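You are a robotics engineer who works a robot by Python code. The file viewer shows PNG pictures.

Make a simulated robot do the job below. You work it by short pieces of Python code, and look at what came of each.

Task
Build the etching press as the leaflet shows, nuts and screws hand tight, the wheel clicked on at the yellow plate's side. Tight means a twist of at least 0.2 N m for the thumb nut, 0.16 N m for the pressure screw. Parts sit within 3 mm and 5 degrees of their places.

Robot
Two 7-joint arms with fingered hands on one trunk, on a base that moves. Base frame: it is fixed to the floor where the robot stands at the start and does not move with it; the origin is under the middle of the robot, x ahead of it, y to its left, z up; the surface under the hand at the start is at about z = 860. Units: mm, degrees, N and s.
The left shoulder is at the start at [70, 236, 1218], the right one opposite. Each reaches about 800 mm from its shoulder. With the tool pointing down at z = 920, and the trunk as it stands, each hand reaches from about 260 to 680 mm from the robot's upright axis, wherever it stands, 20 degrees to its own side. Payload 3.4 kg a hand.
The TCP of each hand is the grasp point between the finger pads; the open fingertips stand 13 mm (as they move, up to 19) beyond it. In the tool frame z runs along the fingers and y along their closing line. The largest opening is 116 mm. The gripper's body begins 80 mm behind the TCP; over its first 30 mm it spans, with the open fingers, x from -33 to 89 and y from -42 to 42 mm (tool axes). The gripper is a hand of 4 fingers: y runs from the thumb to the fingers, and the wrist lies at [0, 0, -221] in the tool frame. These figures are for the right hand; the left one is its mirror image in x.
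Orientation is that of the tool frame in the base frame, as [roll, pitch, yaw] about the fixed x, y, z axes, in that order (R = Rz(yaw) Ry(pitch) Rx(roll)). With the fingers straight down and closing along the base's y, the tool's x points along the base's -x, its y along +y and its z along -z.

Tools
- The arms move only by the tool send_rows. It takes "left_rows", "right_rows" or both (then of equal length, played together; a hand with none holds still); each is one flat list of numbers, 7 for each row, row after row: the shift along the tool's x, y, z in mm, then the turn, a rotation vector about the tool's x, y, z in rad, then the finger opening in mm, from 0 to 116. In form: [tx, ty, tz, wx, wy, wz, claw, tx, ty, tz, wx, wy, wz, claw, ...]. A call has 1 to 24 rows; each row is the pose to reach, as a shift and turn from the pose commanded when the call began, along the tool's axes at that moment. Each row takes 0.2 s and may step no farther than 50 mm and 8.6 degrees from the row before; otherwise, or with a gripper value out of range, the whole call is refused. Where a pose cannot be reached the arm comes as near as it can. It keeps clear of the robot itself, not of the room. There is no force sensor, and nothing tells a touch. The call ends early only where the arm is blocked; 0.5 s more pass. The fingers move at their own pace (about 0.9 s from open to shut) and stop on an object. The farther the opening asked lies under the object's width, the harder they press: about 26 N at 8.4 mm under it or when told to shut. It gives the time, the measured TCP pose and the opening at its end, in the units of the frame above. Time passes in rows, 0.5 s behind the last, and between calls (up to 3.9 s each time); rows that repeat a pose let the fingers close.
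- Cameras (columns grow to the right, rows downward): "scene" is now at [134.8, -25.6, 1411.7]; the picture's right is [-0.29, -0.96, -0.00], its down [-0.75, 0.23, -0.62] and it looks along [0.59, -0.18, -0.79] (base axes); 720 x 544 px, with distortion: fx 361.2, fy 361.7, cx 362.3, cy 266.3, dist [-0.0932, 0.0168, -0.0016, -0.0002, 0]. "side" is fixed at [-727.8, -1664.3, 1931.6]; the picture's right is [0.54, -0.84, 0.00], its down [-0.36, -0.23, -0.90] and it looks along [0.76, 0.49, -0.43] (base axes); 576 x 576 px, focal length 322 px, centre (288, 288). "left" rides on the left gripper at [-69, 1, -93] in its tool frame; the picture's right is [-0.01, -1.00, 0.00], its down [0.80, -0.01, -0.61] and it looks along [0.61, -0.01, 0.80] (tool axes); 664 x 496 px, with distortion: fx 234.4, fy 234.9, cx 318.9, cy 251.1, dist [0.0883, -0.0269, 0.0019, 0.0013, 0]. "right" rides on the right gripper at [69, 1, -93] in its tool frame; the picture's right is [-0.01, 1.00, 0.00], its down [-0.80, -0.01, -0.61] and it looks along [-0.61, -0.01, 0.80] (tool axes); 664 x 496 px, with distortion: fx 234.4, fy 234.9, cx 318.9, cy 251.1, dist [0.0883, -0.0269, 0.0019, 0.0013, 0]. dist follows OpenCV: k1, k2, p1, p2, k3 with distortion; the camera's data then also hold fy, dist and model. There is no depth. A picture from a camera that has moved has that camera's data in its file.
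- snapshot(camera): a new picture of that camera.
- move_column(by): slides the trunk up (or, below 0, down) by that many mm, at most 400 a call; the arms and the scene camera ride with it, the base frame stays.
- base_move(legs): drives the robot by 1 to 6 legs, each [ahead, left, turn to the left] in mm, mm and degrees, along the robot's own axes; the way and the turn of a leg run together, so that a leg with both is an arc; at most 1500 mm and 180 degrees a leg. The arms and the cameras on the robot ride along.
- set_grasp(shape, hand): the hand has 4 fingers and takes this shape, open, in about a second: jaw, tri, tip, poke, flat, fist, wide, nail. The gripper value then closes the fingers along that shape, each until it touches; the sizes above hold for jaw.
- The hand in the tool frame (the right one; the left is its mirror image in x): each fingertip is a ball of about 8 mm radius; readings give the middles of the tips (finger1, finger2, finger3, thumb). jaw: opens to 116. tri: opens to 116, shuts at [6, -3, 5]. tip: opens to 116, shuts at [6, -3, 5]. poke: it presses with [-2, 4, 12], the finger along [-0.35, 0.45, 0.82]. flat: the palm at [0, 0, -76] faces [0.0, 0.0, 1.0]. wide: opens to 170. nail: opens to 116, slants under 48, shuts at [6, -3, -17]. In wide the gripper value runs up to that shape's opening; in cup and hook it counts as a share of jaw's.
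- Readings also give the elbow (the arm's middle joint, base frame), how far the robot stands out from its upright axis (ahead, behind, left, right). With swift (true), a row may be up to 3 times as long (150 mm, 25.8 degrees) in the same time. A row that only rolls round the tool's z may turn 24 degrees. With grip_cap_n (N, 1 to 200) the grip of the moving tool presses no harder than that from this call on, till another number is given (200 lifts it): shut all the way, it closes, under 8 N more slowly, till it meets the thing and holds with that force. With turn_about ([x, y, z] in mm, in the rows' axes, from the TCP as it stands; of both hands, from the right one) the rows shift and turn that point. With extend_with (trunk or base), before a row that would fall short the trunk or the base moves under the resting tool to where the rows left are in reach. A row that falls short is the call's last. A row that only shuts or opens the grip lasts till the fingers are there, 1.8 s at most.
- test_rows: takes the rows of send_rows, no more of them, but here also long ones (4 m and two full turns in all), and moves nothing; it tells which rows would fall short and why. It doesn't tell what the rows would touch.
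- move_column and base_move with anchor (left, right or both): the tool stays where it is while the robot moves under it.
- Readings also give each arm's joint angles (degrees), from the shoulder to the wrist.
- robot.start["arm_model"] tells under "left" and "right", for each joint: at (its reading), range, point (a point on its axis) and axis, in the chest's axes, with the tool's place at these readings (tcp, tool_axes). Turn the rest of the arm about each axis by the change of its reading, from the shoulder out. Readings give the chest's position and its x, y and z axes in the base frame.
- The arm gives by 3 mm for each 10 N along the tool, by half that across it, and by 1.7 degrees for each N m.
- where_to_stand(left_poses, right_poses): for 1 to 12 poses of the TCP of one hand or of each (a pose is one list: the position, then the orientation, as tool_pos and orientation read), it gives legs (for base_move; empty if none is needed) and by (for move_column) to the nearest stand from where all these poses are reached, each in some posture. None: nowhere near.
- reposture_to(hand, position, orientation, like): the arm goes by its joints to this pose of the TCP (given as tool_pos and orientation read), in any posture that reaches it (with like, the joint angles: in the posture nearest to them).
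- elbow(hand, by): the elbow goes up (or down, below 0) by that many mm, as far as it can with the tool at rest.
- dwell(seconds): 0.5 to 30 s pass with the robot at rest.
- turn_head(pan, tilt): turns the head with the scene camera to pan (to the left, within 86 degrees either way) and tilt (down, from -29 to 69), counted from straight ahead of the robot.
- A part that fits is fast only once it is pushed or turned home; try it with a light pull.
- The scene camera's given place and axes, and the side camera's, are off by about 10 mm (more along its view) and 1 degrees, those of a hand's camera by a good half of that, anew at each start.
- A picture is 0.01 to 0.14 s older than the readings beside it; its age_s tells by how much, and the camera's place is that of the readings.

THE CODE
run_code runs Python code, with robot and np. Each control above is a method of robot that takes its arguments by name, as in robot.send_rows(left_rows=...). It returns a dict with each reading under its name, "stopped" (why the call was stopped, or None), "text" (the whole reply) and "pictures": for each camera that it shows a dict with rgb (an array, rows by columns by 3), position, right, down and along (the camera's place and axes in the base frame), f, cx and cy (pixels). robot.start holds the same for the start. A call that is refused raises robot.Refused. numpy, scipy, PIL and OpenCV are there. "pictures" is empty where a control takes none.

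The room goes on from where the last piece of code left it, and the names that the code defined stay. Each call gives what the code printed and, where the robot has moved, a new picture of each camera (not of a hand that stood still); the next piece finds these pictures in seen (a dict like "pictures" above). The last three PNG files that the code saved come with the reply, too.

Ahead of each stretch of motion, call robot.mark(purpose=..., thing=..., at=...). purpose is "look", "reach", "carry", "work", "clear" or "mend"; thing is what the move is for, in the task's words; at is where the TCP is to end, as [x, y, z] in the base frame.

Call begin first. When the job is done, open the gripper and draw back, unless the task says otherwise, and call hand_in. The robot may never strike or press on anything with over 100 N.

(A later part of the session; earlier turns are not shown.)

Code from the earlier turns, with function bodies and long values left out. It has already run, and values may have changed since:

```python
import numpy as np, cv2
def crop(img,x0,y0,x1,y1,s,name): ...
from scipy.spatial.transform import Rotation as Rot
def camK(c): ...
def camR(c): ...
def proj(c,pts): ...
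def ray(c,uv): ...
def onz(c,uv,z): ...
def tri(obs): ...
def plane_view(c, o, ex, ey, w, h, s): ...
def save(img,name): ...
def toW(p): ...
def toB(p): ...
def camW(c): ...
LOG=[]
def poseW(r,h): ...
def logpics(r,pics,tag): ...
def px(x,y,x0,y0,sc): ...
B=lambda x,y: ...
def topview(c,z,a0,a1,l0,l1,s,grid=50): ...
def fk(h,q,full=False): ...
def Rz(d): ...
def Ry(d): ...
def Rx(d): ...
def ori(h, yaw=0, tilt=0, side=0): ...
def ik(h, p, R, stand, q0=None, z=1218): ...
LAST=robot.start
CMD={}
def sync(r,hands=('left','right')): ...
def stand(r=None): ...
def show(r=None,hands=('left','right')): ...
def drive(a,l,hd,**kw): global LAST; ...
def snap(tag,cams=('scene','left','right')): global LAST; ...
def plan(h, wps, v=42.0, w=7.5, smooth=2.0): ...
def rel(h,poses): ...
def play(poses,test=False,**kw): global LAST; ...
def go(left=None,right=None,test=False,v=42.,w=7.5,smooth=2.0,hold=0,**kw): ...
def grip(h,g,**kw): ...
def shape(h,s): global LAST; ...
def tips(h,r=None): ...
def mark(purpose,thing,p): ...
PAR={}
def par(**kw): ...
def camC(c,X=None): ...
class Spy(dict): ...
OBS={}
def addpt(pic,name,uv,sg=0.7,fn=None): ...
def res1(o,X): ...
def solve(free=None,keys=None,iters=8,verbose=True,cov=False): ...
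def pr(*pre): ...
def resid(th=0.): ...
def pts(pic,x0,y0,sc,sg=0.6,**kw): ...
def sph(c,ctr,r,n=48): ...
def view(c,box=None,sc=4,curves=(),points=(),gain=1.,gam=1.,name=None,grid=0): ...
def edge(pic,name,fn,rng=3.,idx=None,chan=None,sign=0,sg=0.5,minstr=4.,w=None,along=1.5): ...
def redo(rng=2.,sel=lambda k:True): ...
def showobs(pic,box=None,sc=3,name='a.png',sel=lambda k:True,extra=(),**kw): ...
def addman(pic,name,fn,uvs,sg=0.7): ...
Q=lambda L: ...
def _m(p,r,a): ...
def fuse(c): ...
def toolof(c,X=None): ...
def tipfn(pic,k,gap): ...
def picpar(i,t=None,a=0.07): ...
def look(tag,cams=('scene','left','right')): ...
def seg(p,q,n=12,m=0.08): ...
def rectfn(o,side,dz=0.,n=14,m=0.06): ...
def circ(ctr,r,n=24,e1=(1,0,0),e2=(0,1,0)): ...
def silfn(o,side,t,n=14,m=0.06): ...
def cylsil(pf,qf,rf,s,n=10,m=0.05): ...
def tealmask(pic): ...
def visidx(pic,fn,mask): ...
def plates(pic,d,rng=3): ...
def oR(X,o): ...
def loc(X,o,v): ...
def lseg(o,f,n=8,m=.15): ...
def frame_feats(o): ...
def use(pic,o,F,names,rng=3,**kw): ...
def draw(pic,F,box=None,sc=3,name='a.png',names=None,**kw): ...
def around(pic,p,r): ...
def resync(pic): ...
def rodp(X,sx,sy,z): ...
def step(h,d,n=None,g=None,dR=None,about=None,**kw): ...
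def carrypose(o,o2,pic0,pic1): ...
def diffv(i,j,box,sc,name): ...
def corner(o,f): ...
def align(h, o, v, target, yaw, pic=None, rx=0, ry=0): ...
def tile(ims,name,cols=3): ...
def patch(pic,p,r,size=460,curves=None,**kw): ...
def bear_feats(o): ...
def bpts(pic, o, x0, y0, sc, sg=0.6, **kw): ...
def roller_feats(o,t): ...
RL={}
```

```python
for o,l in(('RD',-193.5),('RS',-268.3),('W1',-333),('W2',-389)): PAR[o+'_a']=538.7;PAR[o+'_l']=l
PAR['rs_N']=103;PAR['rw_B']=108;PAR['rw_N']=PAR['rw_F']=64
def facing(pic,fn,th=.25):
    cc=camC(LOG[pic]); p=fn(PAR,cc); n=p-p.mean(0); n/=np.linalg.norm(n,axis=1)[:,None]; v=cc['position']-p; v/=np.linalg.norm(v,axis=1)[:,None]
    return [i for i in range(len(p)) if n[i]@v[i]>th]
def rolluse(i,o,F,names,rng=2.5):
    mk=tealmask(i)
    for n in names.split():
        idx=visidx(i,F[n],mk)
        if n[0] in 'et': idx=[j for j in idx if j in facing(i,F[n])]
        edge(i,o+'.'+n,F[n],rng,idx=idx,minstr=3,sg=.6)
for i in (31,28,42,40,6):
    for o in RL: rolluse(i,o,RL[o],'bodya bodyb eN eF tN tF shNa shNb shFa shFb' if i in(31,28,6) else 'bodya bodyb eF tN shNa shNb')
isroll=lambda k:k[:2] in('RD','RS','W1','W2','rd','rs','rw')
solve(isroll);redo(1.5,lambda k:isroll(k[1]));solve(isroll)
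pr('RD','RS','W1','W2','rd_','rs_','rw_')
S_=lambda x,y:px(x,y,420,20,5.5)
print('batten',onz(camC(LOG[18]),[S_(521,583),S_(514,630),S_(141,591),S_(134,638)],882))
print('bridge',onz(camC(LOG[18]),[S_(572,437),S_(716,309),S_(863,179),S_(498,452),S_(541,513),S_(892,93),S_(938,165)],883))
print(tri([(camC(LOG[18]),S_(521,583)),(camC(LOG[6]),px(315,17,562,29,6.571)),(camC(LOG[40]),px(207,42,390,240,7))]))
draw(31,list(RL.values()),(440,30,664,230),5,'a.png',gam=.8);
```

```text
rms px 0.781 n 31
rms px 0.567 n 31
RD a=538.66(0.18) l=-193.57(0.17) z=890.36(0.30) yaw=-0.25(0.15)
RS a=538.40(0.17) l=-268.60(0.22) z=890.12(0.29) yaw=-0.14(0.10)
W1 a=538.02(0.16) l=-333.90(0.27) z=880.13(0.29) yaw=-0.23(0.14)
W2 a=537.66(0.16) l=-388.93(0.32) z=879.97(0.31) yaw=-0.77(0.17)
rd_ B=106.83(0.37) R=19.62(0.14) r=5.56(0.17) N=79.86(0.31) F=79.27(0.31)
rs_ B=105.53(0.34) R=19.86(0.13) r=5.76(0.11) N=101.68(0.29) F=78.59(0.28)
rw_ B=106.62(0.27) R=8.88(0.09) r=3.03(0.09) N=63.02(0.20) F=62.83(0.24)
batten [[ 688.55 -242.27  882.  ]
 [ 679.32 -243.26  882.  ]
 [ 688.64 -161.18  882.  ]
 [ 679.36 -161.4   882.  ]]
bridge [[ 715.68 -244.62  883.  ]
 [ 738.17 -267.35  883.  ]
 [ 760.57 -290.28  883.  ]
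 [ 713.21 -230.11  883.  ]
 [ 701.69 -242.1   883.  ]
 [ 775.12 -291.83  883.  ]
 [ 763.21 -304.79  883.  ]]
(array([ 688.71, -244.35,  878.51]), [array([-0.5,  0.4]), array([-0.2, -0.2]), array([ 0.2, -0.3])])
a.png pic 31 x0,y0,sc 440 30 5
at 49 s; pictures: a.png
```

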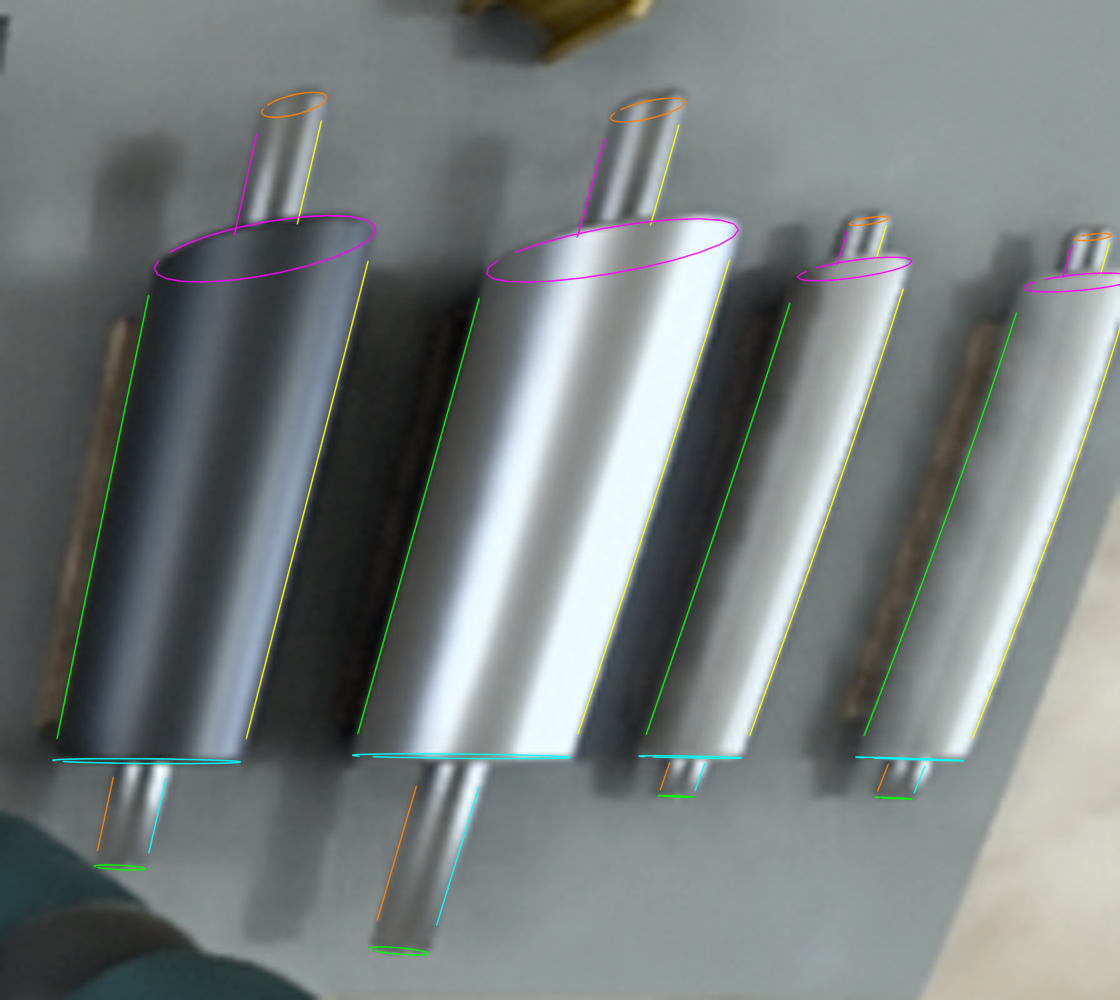

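```python
resync(42)
RB=ori('right',-23.5,0); pB=np.array([656.15,-257.95,893.])
mark('reach','lower bearing',pB)
r=go(right=[(pB+[-15,0,95],RB,40),(pB+[0,0,35],RB,35,25)]); show(hands=['right']); print(r['right_fingertips'])
I=look('overB1',['right','scene']); i=I['right']
FB1=bear_feats('B1')
draw(i,FB1,around(i,pB,70),8,'a.png');
```

```text
resync right [ 1.31 -0.95 -0.07] [ 0.05  0.1  -0.05]
right pos [ 655.9 -257.2  928.1] z [ 0. -0. -1.] y [ 0.4   0.92 -0.  ] gap 34.9 | vs cmd [-0.3  0.8  0.1] [-0.17 -0.14  0.1 ] q [-61, 145, 30, 84, -56, 55, 139]
t 52.7 stand [119.7  35.1   0.3] chest z 1217.6 stopped None
[[19.4, 24.8, 5.0], [-18.7, 25.1, 4.8], [-19.7, -24.3, 4.6], [19.4, -25.9, 5.2]]
overB1 {'right': 43, 'scene': 44}
a.png pic 43 x0,y0,sc 254 148 8
at 53 s; pictures: scene, right, side, a.png
```

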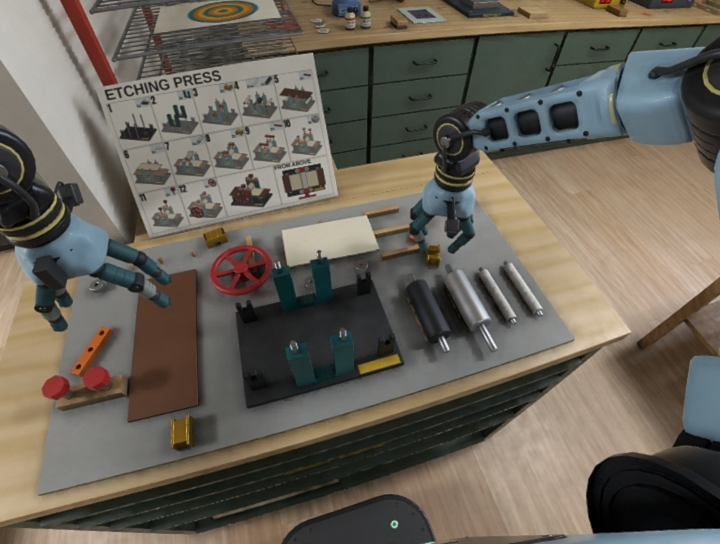

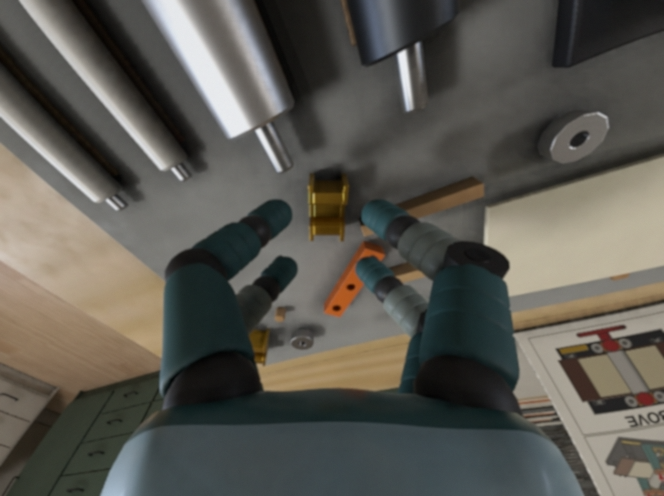

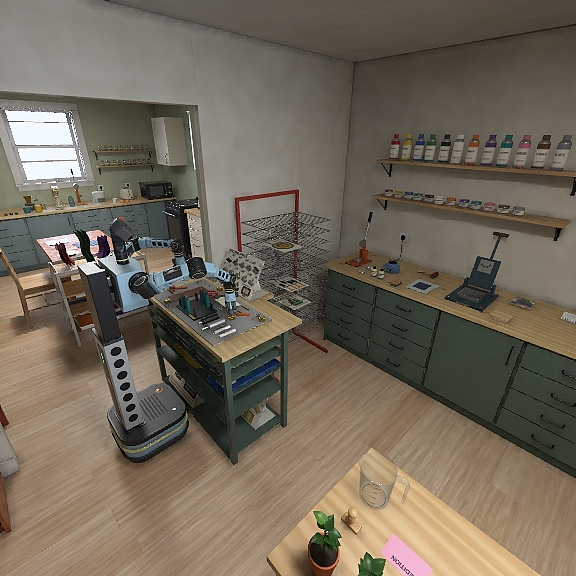

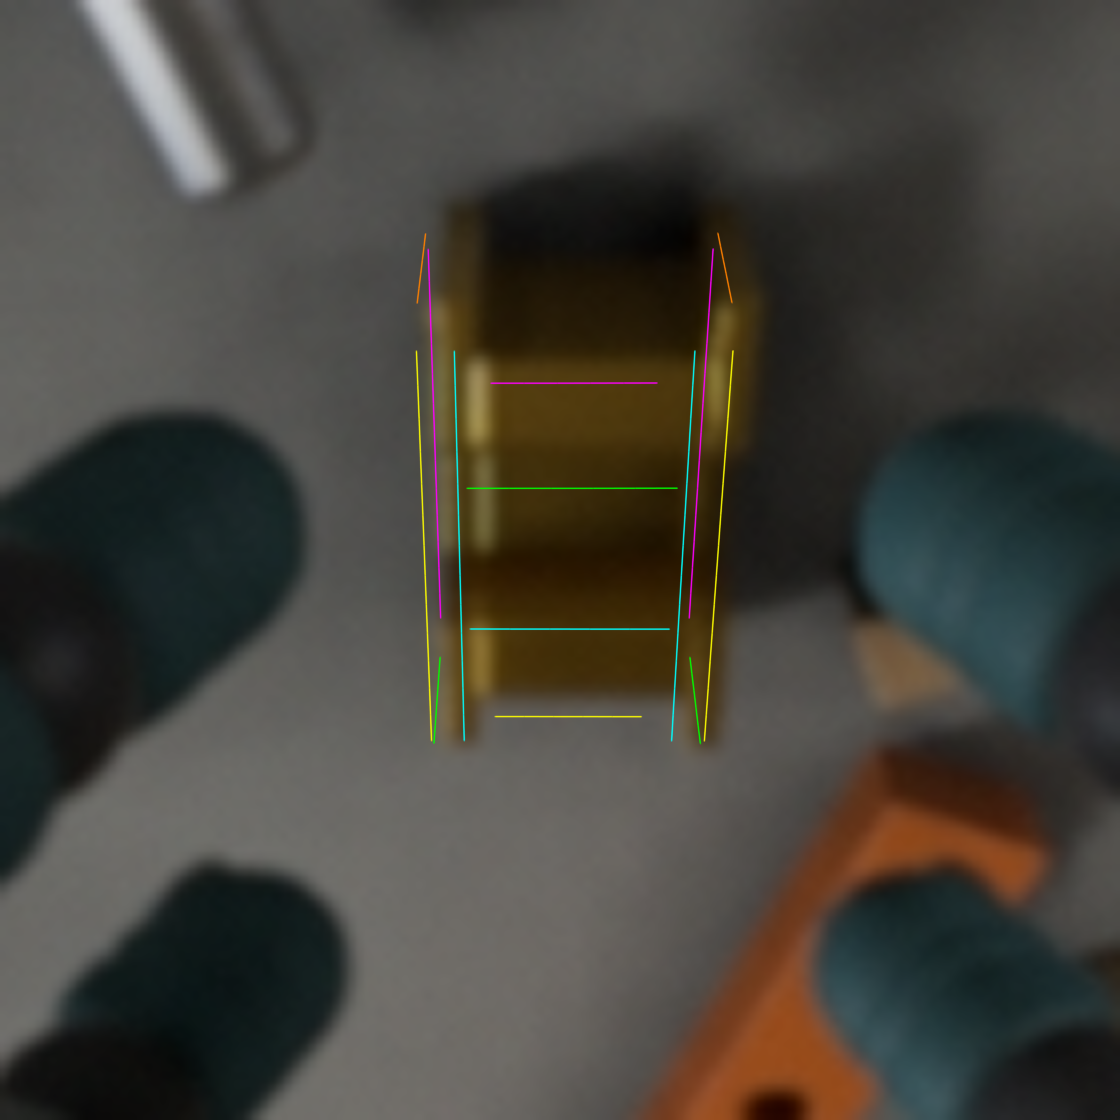

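```python
i=43
bpts(i,'B1',254,148,8,sg=.7,tFpM=(425,298),tFmM=(765,295),tFpP=(447,750),tFmP=(722,750),bFpM=(447,203),bFmM=(738,203))
use(i,'B1',FB1,'endP endM',5); 
for o in RL: rolluse(i,o,RL[o],'shFa shFb eF'+(' bodya bodyb' if o!='RD' else ''),5)
plates(i,dict(felt='NR',base='FR',mat='RF'),5); plates(44,dict(mat='NL',bed='NR',base='NLR',yel='NFLR',felt='FL'),3)
pts(i,0,0,1,1.,bRm=(351,287),bRf=(336,308))
pts(18,420,20,5.5,.5,bRn=(572,437),bRm=(716,309),bRf=(863,179))
def tipuse(i,gap,ks=range(4),rng=3):
    h=LOG[i]['name']
    for k in ks:
        fn=tipfn(i,k,gap); cc=camC(LOG[i]); uv=proj(cc,fn(PAR,cc)); d=uv-uv.mean(0); ang=np.degrees(np.arctan2(-d[:,1],d[:,0]*(1 if uv.mean(0)[0]<320 else -1)))
        edge(i,f'tip{k}',fn,rng,idx=[j for j in range(48) if -5<ang[j]<(85 if k in(0,3) else 60)],sg=.6,minstr=2.5)
tipuse(i,35)
solve();redo(2,lambda k:k[0]==i);solve();pr('B1','right','left','tip','p43','be_')
p,R=toolof(i);print(p,p-CMD['right'][0])
showobs(i,(150,60,560,340),3.4,'a.png')
RP=ori('right',90,0)
go(right=[(pB,RB,20),(pB+[0,0,130],RB,20),([640,-130,1050],ori('right',45),20),([617,0,1040],RP,20),([617,0,938],RP,20)],test=True)
go(right=[([560,-130,1050],ori('right',45),20),([481,0,1040],RP,20),([481,0,938],RP,20)],test=True);
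```

```text
rms px 0.595 n 317
rms px 0.488 n 317
B1 a=655.47(0.31) l=-257.11(0.32) z=892.17(0.28) yaw=-113.62(0.38)
right 0=-4.24(0.16) 1=-0.89(0.32) 2=-12.88(0.44) 3=-0.22(0.05) 4=0.01(0.05) 5=-0.39(0.05)
left 0=1.74(0.14) 1=0.44(0.28) 2=5.19(0.39) 3=0.16(0.04) 4=0.22(0.04) 5=-0.10(0.04)
tip r=7.40(0.21) y=-0.05(0.19) z=-0.15(0.46)
p43 0=-1.02(0.29) 1=0.75(0.29) 2=-0.25(0.29) 3=0.05(0.05) 4=-0.07(0.05) 5=-0.07(0.04)
be_ T=24.78(0.19) t=18.75(0.39) W=42.05(0.22) w=31.79(0.26) H=20.92(0.33) n=13.43(0.43) D=9.53(0.72)
[ 655.32 -258.37  929.18] [-0.83 -0.42  1.18]
a.png pic 43 x0,y0,sc 150 60 3.4
right hand would fall short: row 16, 17, 18, 19, 20, 21, 22, 23, 24 (row 16: joint 1, 2 at its end (1 is at the shoulder); short by 21.0 mm and 7.0 degrees; another posture of the arm reaches the last pose; with extend_with the robot looks for a place from which the rows are in reach)
right fingertips at the last pose, as now bent (base frame): [[568.0, -161.0, 934.0], [577.0, -124.0, 934.0], [626.0, -136.0, 934.0], [618.0, -173.0, 934.0]]
right hand would fall short: row 15, 16, 17, 18, 19, 20 (row 15: joint 1, 2 at its end (1 is at the shoulder); short by 7.0 mm and 2.0 degrees; another posture of the arm reaches the last pose; with extend_with the robot looks for a place from which the rows are in reach)
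right fingertips at the last pose, as now bent (base frame): [[436.0, -128.0, 934.0], [446.0, -91.0, 934.0], [494.0, -103.0, 934.0], [486.0, -140.0, 934.0]]
at 53 s; pictures: scene, side, a.png
```

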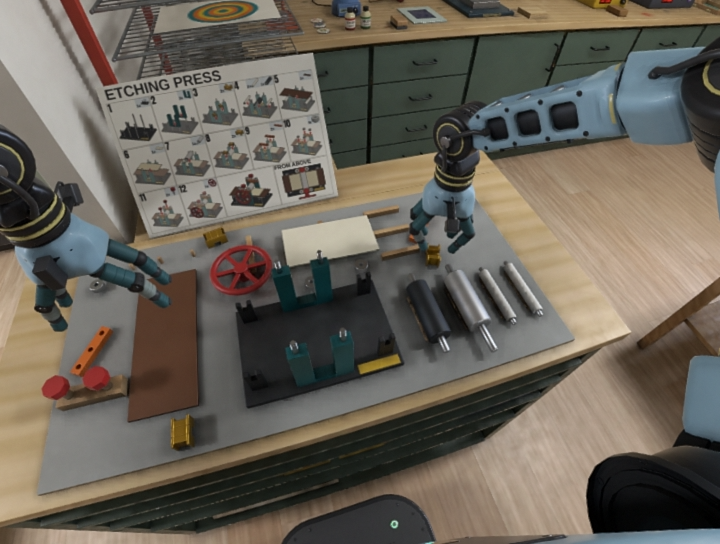

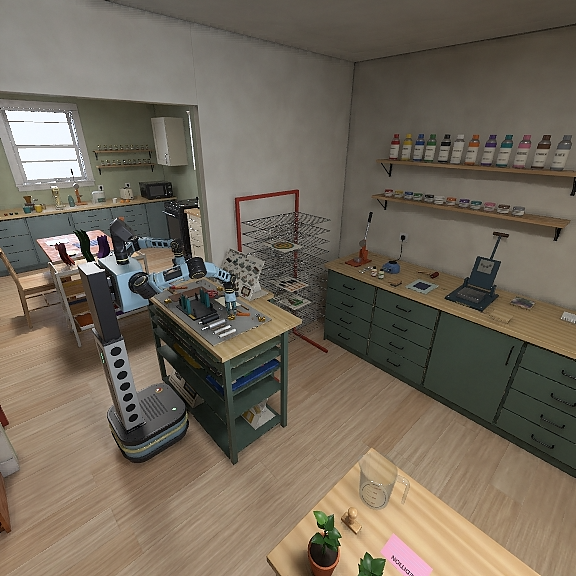

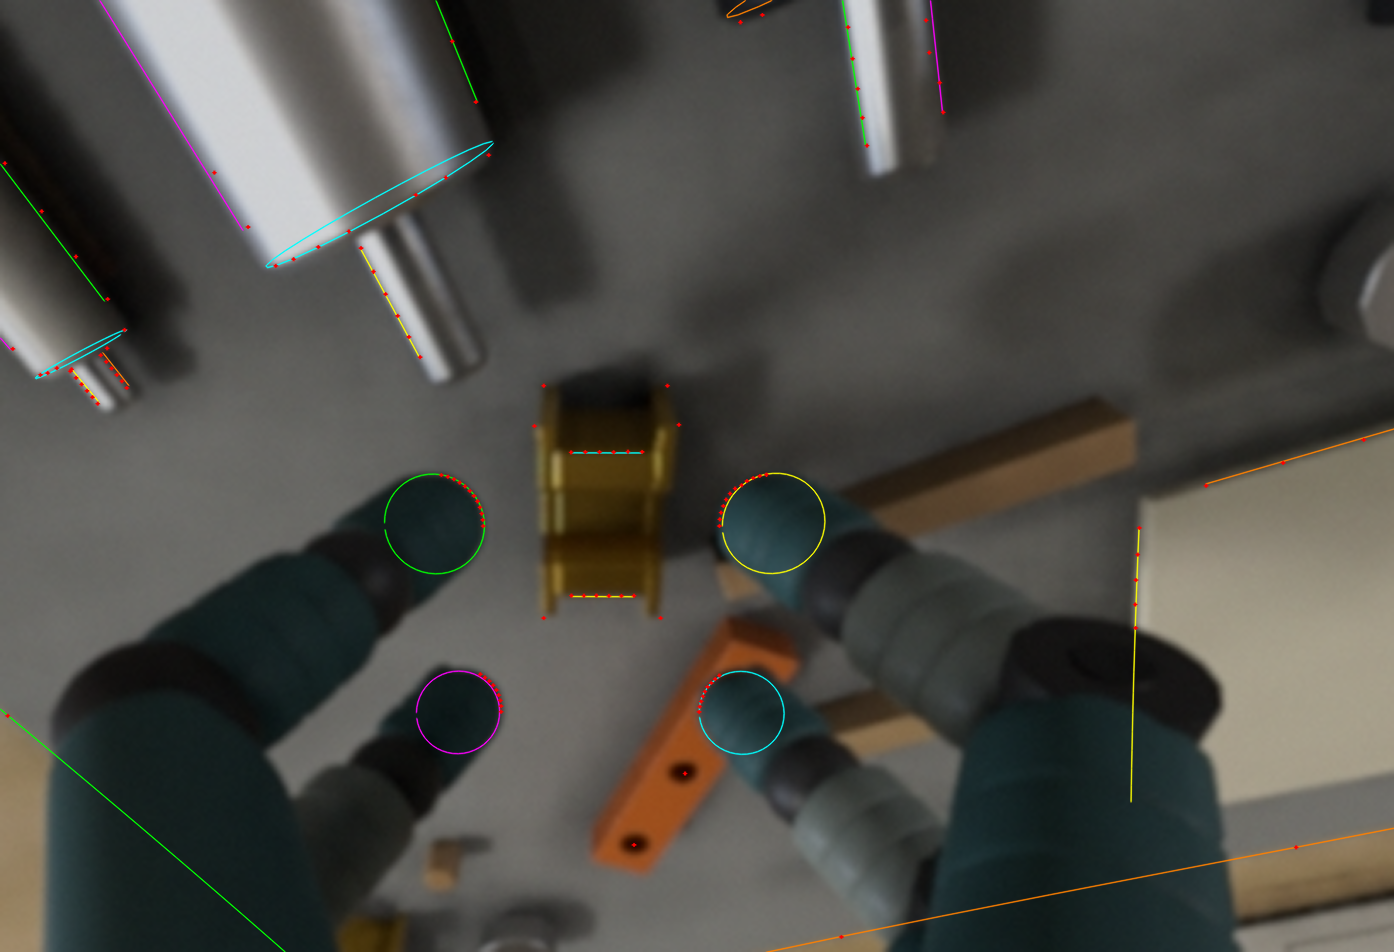

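```python
resync(43)
RB=ori('right',-23.6,0); pB=np.array([655.5,-257.1,893.])
r=go(right=[(pB+[0,0,20],RB,32,15),(pB,RB,32,10)]); show(hands=['right']); print(r['right_fingertips'])
I=look('atB1',['right']); i=I['right']
use(i,'B1',FB1,'endP endM topp topm',4,minstr=2)
for o in('RS','RD','W1'): rolluse(i,o,RL[o],'shFa shFb eF',4)
solve(lambda k:k.startswith(f'p{i}_')); p,R=toolof(i); print(p-pB, Rot.from_matrix(R@RB.T).as_rotvec(degrees=True))
draw(i,FB1,around(i,pB,80),7,'a.png',gam=.8);
```

```text
resync right [-0.83 -0.42  1.18] [-0.19 -0.04  0.1 ]
right pos [ 655.5 -254.6  895.7] z [ 0.01  0.01 -1.  ] y [0.4  0.92 0.01] gap 32.3 | vs cmd [-0.   2.5  2.7] [ 0.47 -0.42  0.  ] q [-66, 146, 31, 82, -58, 52, 140]
t 54.5 stand [119.7  35.1   0.3] chest z 1220.0 stopped None
[[19.4, 24.8, 5.0], [-18.9, 24.6, 4.5], [-19.7, -24.3, 4.6], [19.0, -24.0, 5.1]]
atB1 {'right': 45}
rms px 1.996 n 6
[-0.34  1.4   3.15] [ 0.48 -0.41 -0.12]
a.png pic 45 x0,y0,sc 244 166 7
at 55 s; pictures: scene, right, side, a.png
```

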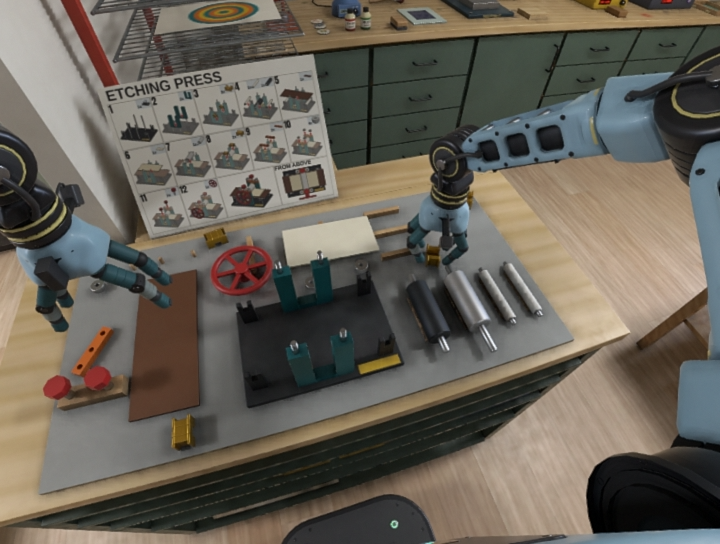

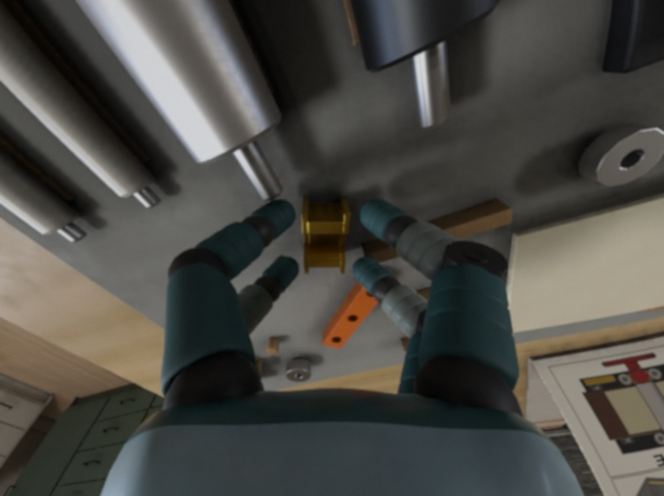

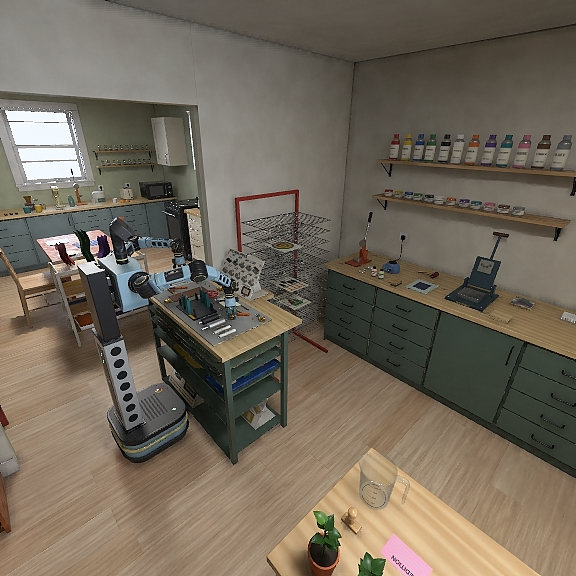

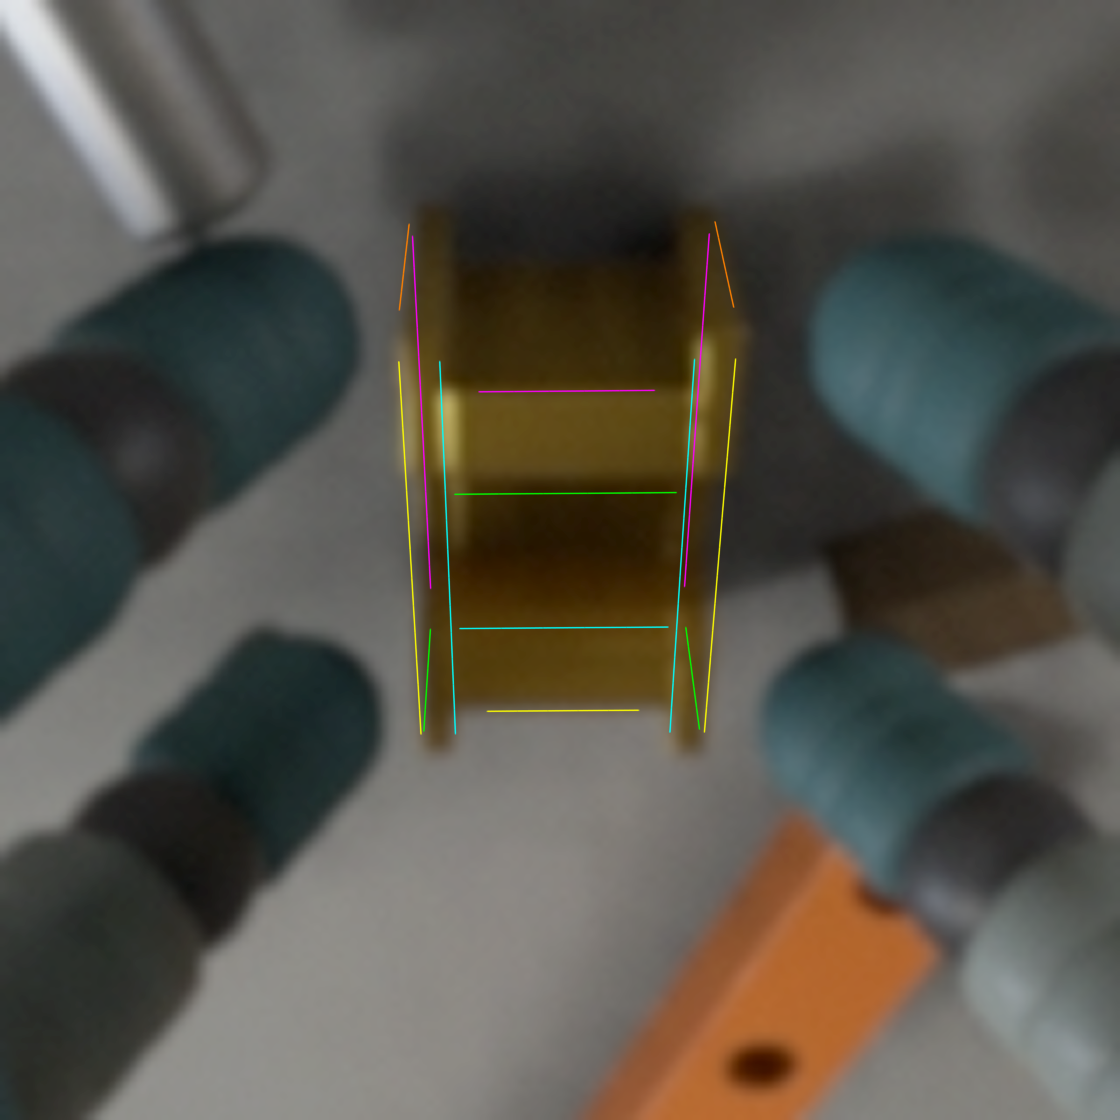

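```python
for dz in (0,3,6,10):
    print(dz,robot.test_rows(right_rows=[0,0,dz,0,0,0,32])['text'])
print(LAST['right_joint angles'],LAST['trunk travel left (down, up)'])
c=camC(LOG[45]); 
print(tri([(c,px(950,668,244,166,7)),(camC(LOG[18]),S_(521,583))]))
print(tri([(c,px(1085,632,244,166,7)),(camC(LOG[18]),S_(521,583))]))
print(tri([(c,(511,208)),(camC(LOG[18]),S_(134,638)),(camC(LOG[43]),px(1135,420,150,60,3.4))]))
```

```text
0 every row is in reach
right fingertips at the last pose, as now bent (base frame): [[574.0, -375.0, 888.0], [603.0, -399.0, 889.0], [573.0, -438.0, 888.0], [544.0, -414.0, 888.0]]
3 every row is in reach
right fingertips at the last pose, as now bent (base frame): [[574.0, -375.0, 885.0], [603.0, -399.0, 886.0], [573.0, -438.0, 885.0], [544.0, -414.0, 885.0]]
6 right hand would fall short: row 1 (row 1: joint 1, 2 at its end (1 is at the shoulder); short by 4.0 mm and 0.0 degrees; another posture of the arm reaches the last pose; with extend_with the robot looks for a place from which the rows are in reach)
right fingertips at the last pose, as now bent (base frame): [[574.0, -375.0, 882.0], [603.0, -399.0, 883.0], [573.0, -438.0, 882.0], [544.0, -414.0, 882.0]]
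10 right hand would fall short: row 1 (row 1: joint 1, 2 at its end (1 is at the shoulder); short by 8.0 mm and 0.0 degrees; another posture of the arm reaches the last pose; with extend_with the robot looks for a place from which the rows are in reach)
right fingertips at the last pose, as now bent (base frame): [[574.0, -375.0, 878.0], [603.0, -399.0, 879.0], [573.0, -438.0, 878.0], [544.0, -414.0, 878.0]]
[-66.2, 145.6, 31.2, 82.0, -57.5, 51.6, 139.5] [-725.0, 215.0]
(array([ 684.89, -233.61,  888.99]), [array([-1.5,  4.3]), array([-2.9,  1.9])])
(array([ 680.95, -224.27,  897.91]), [array([-3.1, 10. ]), array([-6.2,  4.3])])
(array([ 678.78, -160.33,  883.23]), [array([-0.1, -0.3]), array([ 0.1, -0.1]), array([0.1, 0.1])])
at 55 s; pictures: scene, side
```

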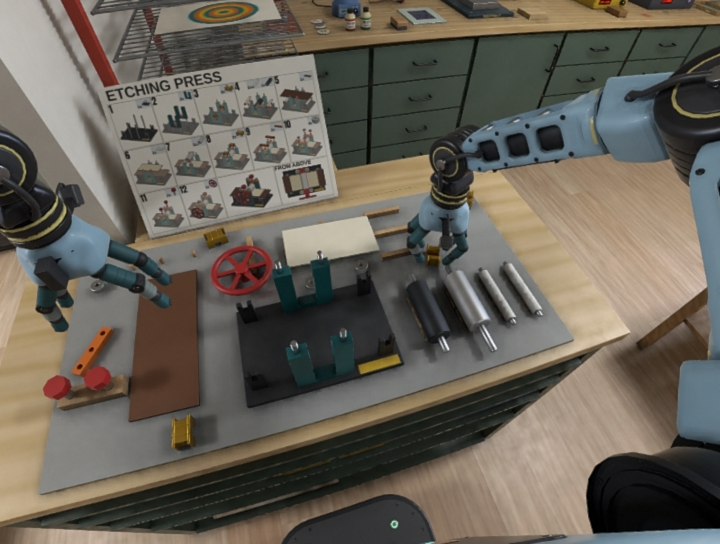

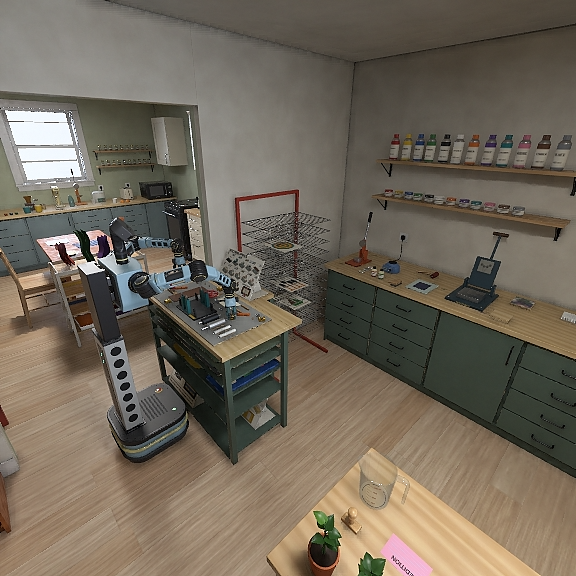

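```python
p0=CMD['right'][0].copy(); R_=CMD['right'][1]
u=np.array([.917,-.399,0]); n_=np.array([.399,.917,0])
q1=p0+[0,-.8,1.8]; q2=q1+np.array([-.8,-7,0]); q3=q2+[0,0,-2.3]
mark('reach','lower bearing',q3)
r=play({'right':[(q1,R_,27),(q1,R_,23.3),(q1,R_,23.3),((q1+q2)/2,R_,23.3),(q2,R_,23.3),(q3,R_,23.3),(q3,R_,23.3)]}); show(hands=['right']); print(r['right_fingertips'])
I=look('lightB1',['right']); i=I['right']
view(i,(244,166,404,326),7,gam=.8,name='a.png');
```

```text
right pos [ 654.4 -263.   894.9] z [ 0.01  0.01 -1.  ] y [0.4  0.92 0.01] gap 26.6 | vs cmd [-0.3  1.9  2.4] [ 0.38 -0.38 -0.1 ] q [-66, 145, 31, 82, -57, 52, 138]
t 56.4 stand [119.7  35.1   0.3] chest z 1220.1 stopped None
[[19.2, 18.1, 3.1], [-19.8, 18.3, 3.0], [-18.9, -17.5, 3.4], [19.0, -17.6, 3.0]]
lightB1 {'right': 46}
a.png pic 46 x0,y0,sc 244 166 7
at 56 s; pictures: scene, right, side, a.png
```

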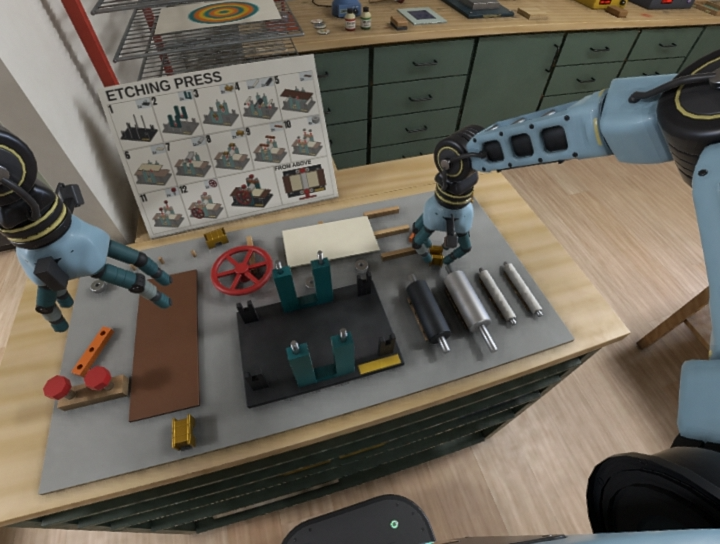

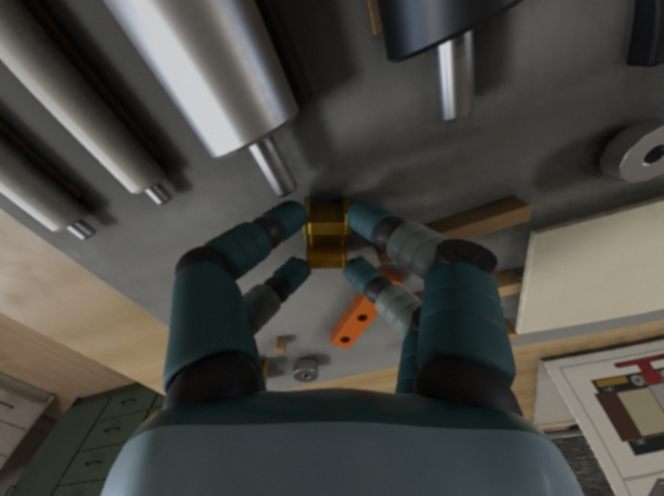

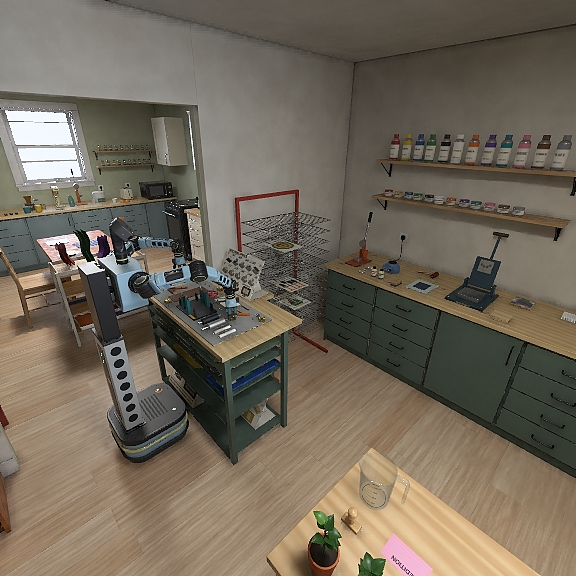

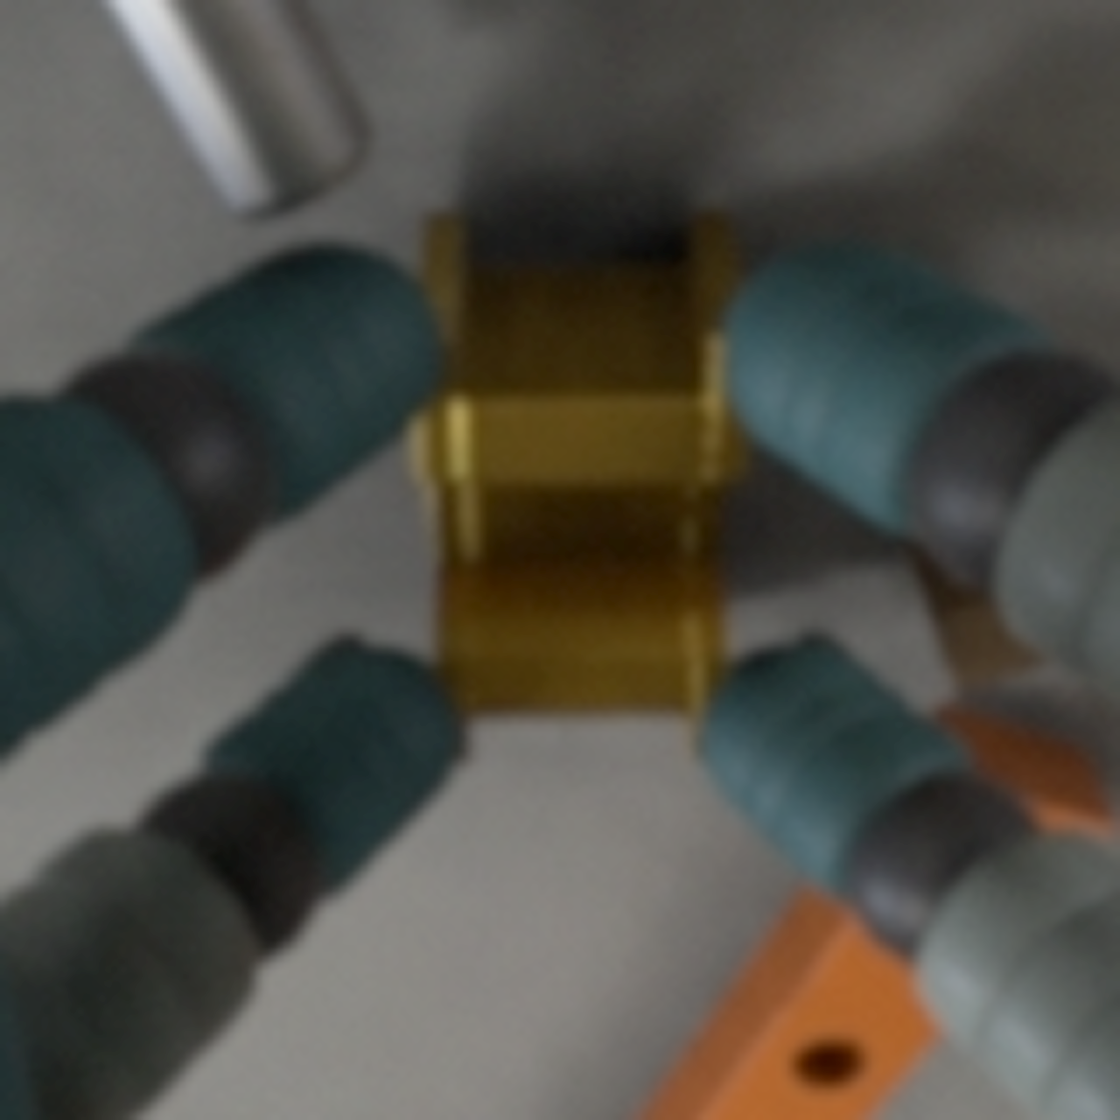

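```python
i=46
for o in('RS','RD','W1'): rolluse(i,o,RL[o],'shFa shFb eF tF',4)
plates(i,dict(felt='NR',base='FR'),4)
for k in [k for k in OBS if k[0]==45]: del OBS[k]
solve(lambda k:k.startswith(f'p{i}_')); redo(2,lambda k:k[0]==i); solve(lambda k:k.startswith(f'p{i}_'))
p,R=toolof(i); print(p,p-CMD['right'][0])
par(h1_a=p[0],h1_l=p[1],h1_z=892.2,h1_yaw=-113.6); H1=bear_feats('h1')
bpts(i,'h1',244,166,7,sg=.7,bFpM=(425,212),bFmM=(738,212),tNpM=(417,482),tNmM=(748,482))
use(i,'h1',H1,'endP endM',4)
solve(lambda k:k.startswith('h1'));pr('h1'); print('in tool',R.T@(loc(PAR,'h1',[0,0,0])-p))
cc=camC(LOG[i]); tp=p+np.array(LAST['right_fingertips'])@R.T
view(i,(244,166,404,326),7,[f(PAR,cc) for f in H1.values()]+[sph(cc,t,7.5) for t in tp],gam=.8,name='a.png');
view(seen['scene']|{'name':'scene','id':-1}|{k:toW(seen['scene'][k]) for k in('position','right','down','along')},(400,215,480,285),12,name='b.png');
```

```text
rms px 1.776 n 6
rms px 0.963 n 6
[ 654.45 -263.47  894.44] [-0.25  1.43  1.94]
rms px 0.829 n 4
h1 a=655.24(0.49) l=-263.49(0.32) z=891.28(0.74) yaw=-113.55(0.91)
in tool [-0.73  0.28  3.17]
a.png pic 46 x0,y0,sc 244 166 7
b.png pic -1 x0,y0,sc 400 215 12
at 56 s; pictures: a.png, b.png
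```

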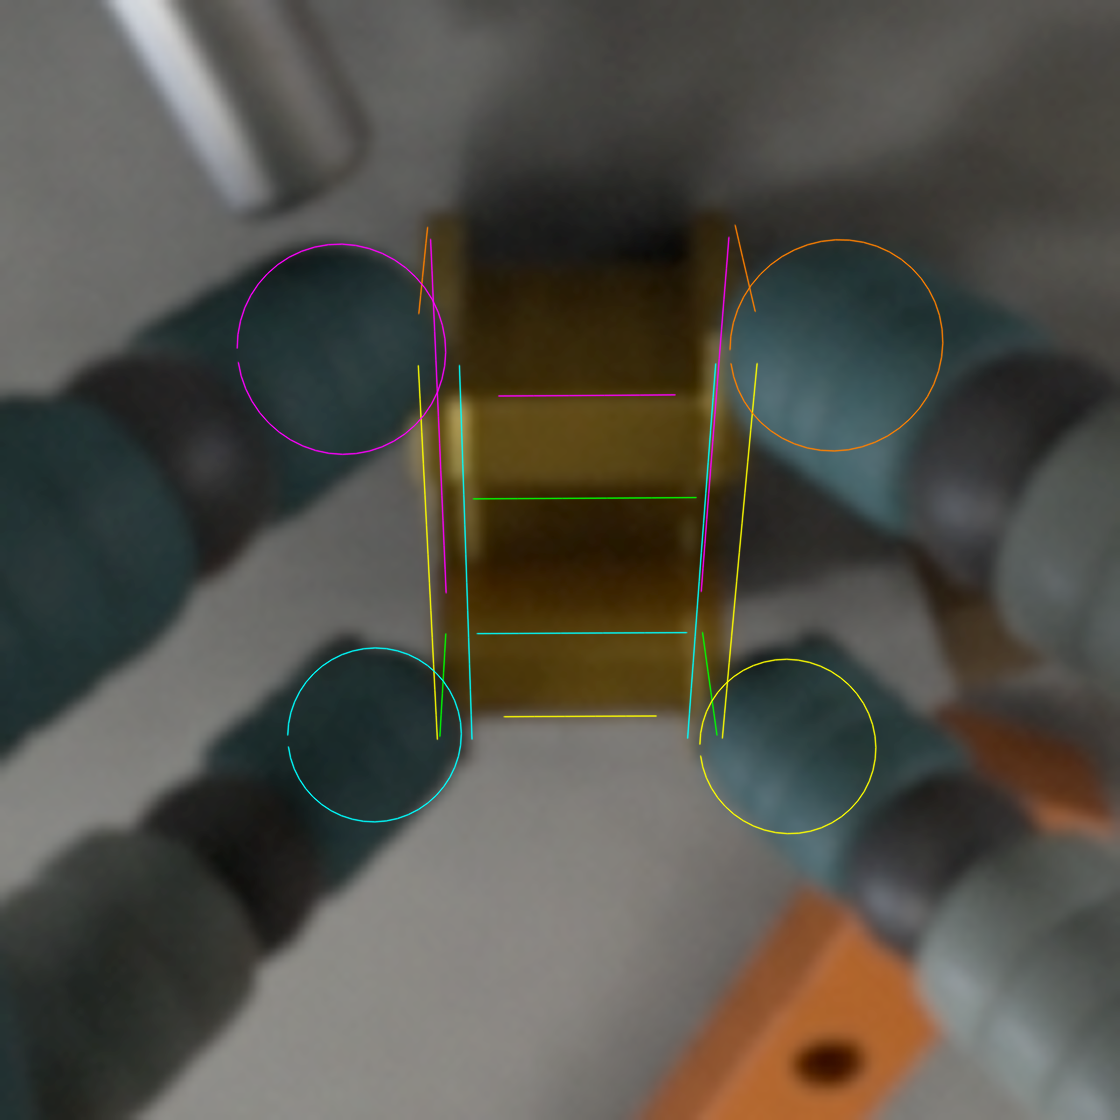

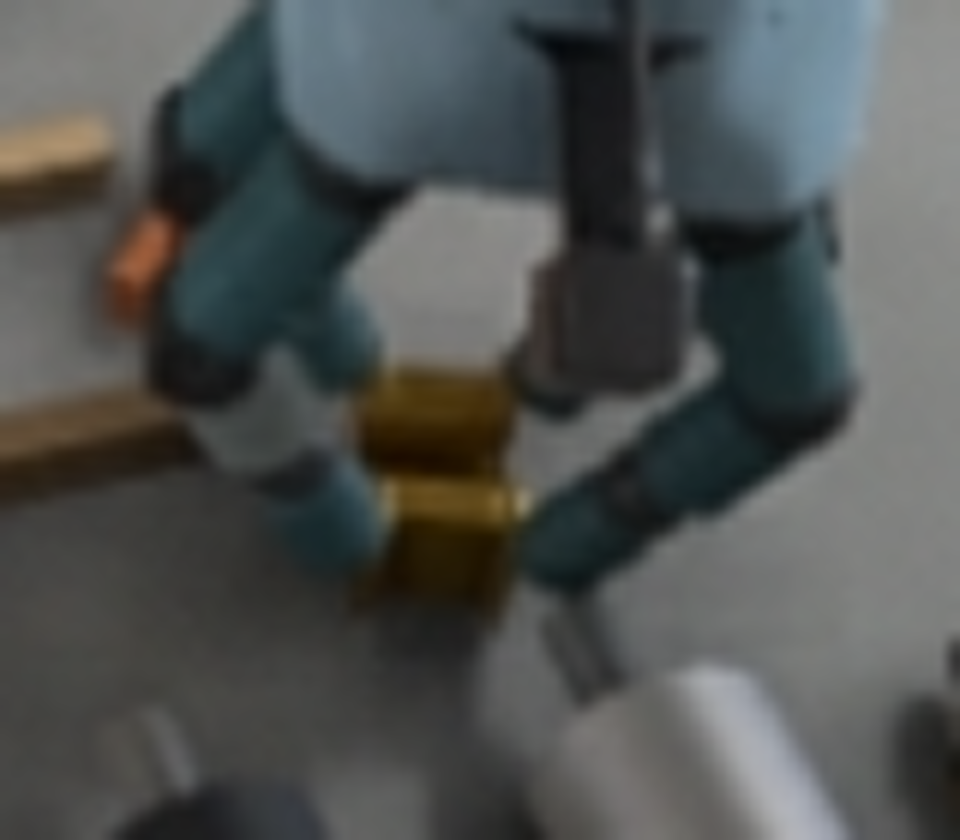

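```python
pg=np.array([655.2,-263.5,891.3])-1.0*n_; mark('mend','lower bearing',pg)
grip('right',31)
LAST=robot.move_column(by=-30,anchor='right'); sync(LAST); CMD['right'][2]=31; show()
I=look('colB1',['right']); i=I['right']
for o in('RS','RD','W1'): rolluse(i,o,RL[o],'shFa shFb eF tF',4)
plates(i,dict(felt='NR',base='FR'),4)
solve(lambda k:k.startswith(f'p{i}_')); redo(2,lambda k:k[0]==i); solve(lambda k:k.startswith(f'p{i}_'))
use(i,'h1',H1,'endP endM',3)
resync(i); print(CMD['right'][0]); draw(i,H1,(244,166,404,326),7,'a.png',gam=.8);
```

```text
left pos [ 589.9  248.6 1008.7] z [ 0. -0. -1.] y [ 0.  1. -0.] gap 114.4 | vs cmd [0. 0. 0.] [0. 0. 0.] q [104, 53, -99, 105, -82, 90, -39]
right pos [ 653.5 -264.1  892.9] z [ 0.    0.01 -1.  ] y [0.4  0.92 0.01] gap 30.5 | vs cmd [0. 0. 0.] [0. 0. 0.] q [-61, 144, 30, 84, -56, 54, 138]
t 58.3 stand [119.7  35.1   0.3] chest z 1188.6 stopped None
colB1 {'right': 47}
rms px 1.73 n 6
rms px 0.891 n 6
resync right [ 0.14 -0.01 -0.32] [ 0.03 -0.01  0.02]
[ 653.65 -264.16  892.58]
a.png pic 47 x0,y0,sc 244 166 7
at 58 s; pictures: scene, right, left, side, a.png
```

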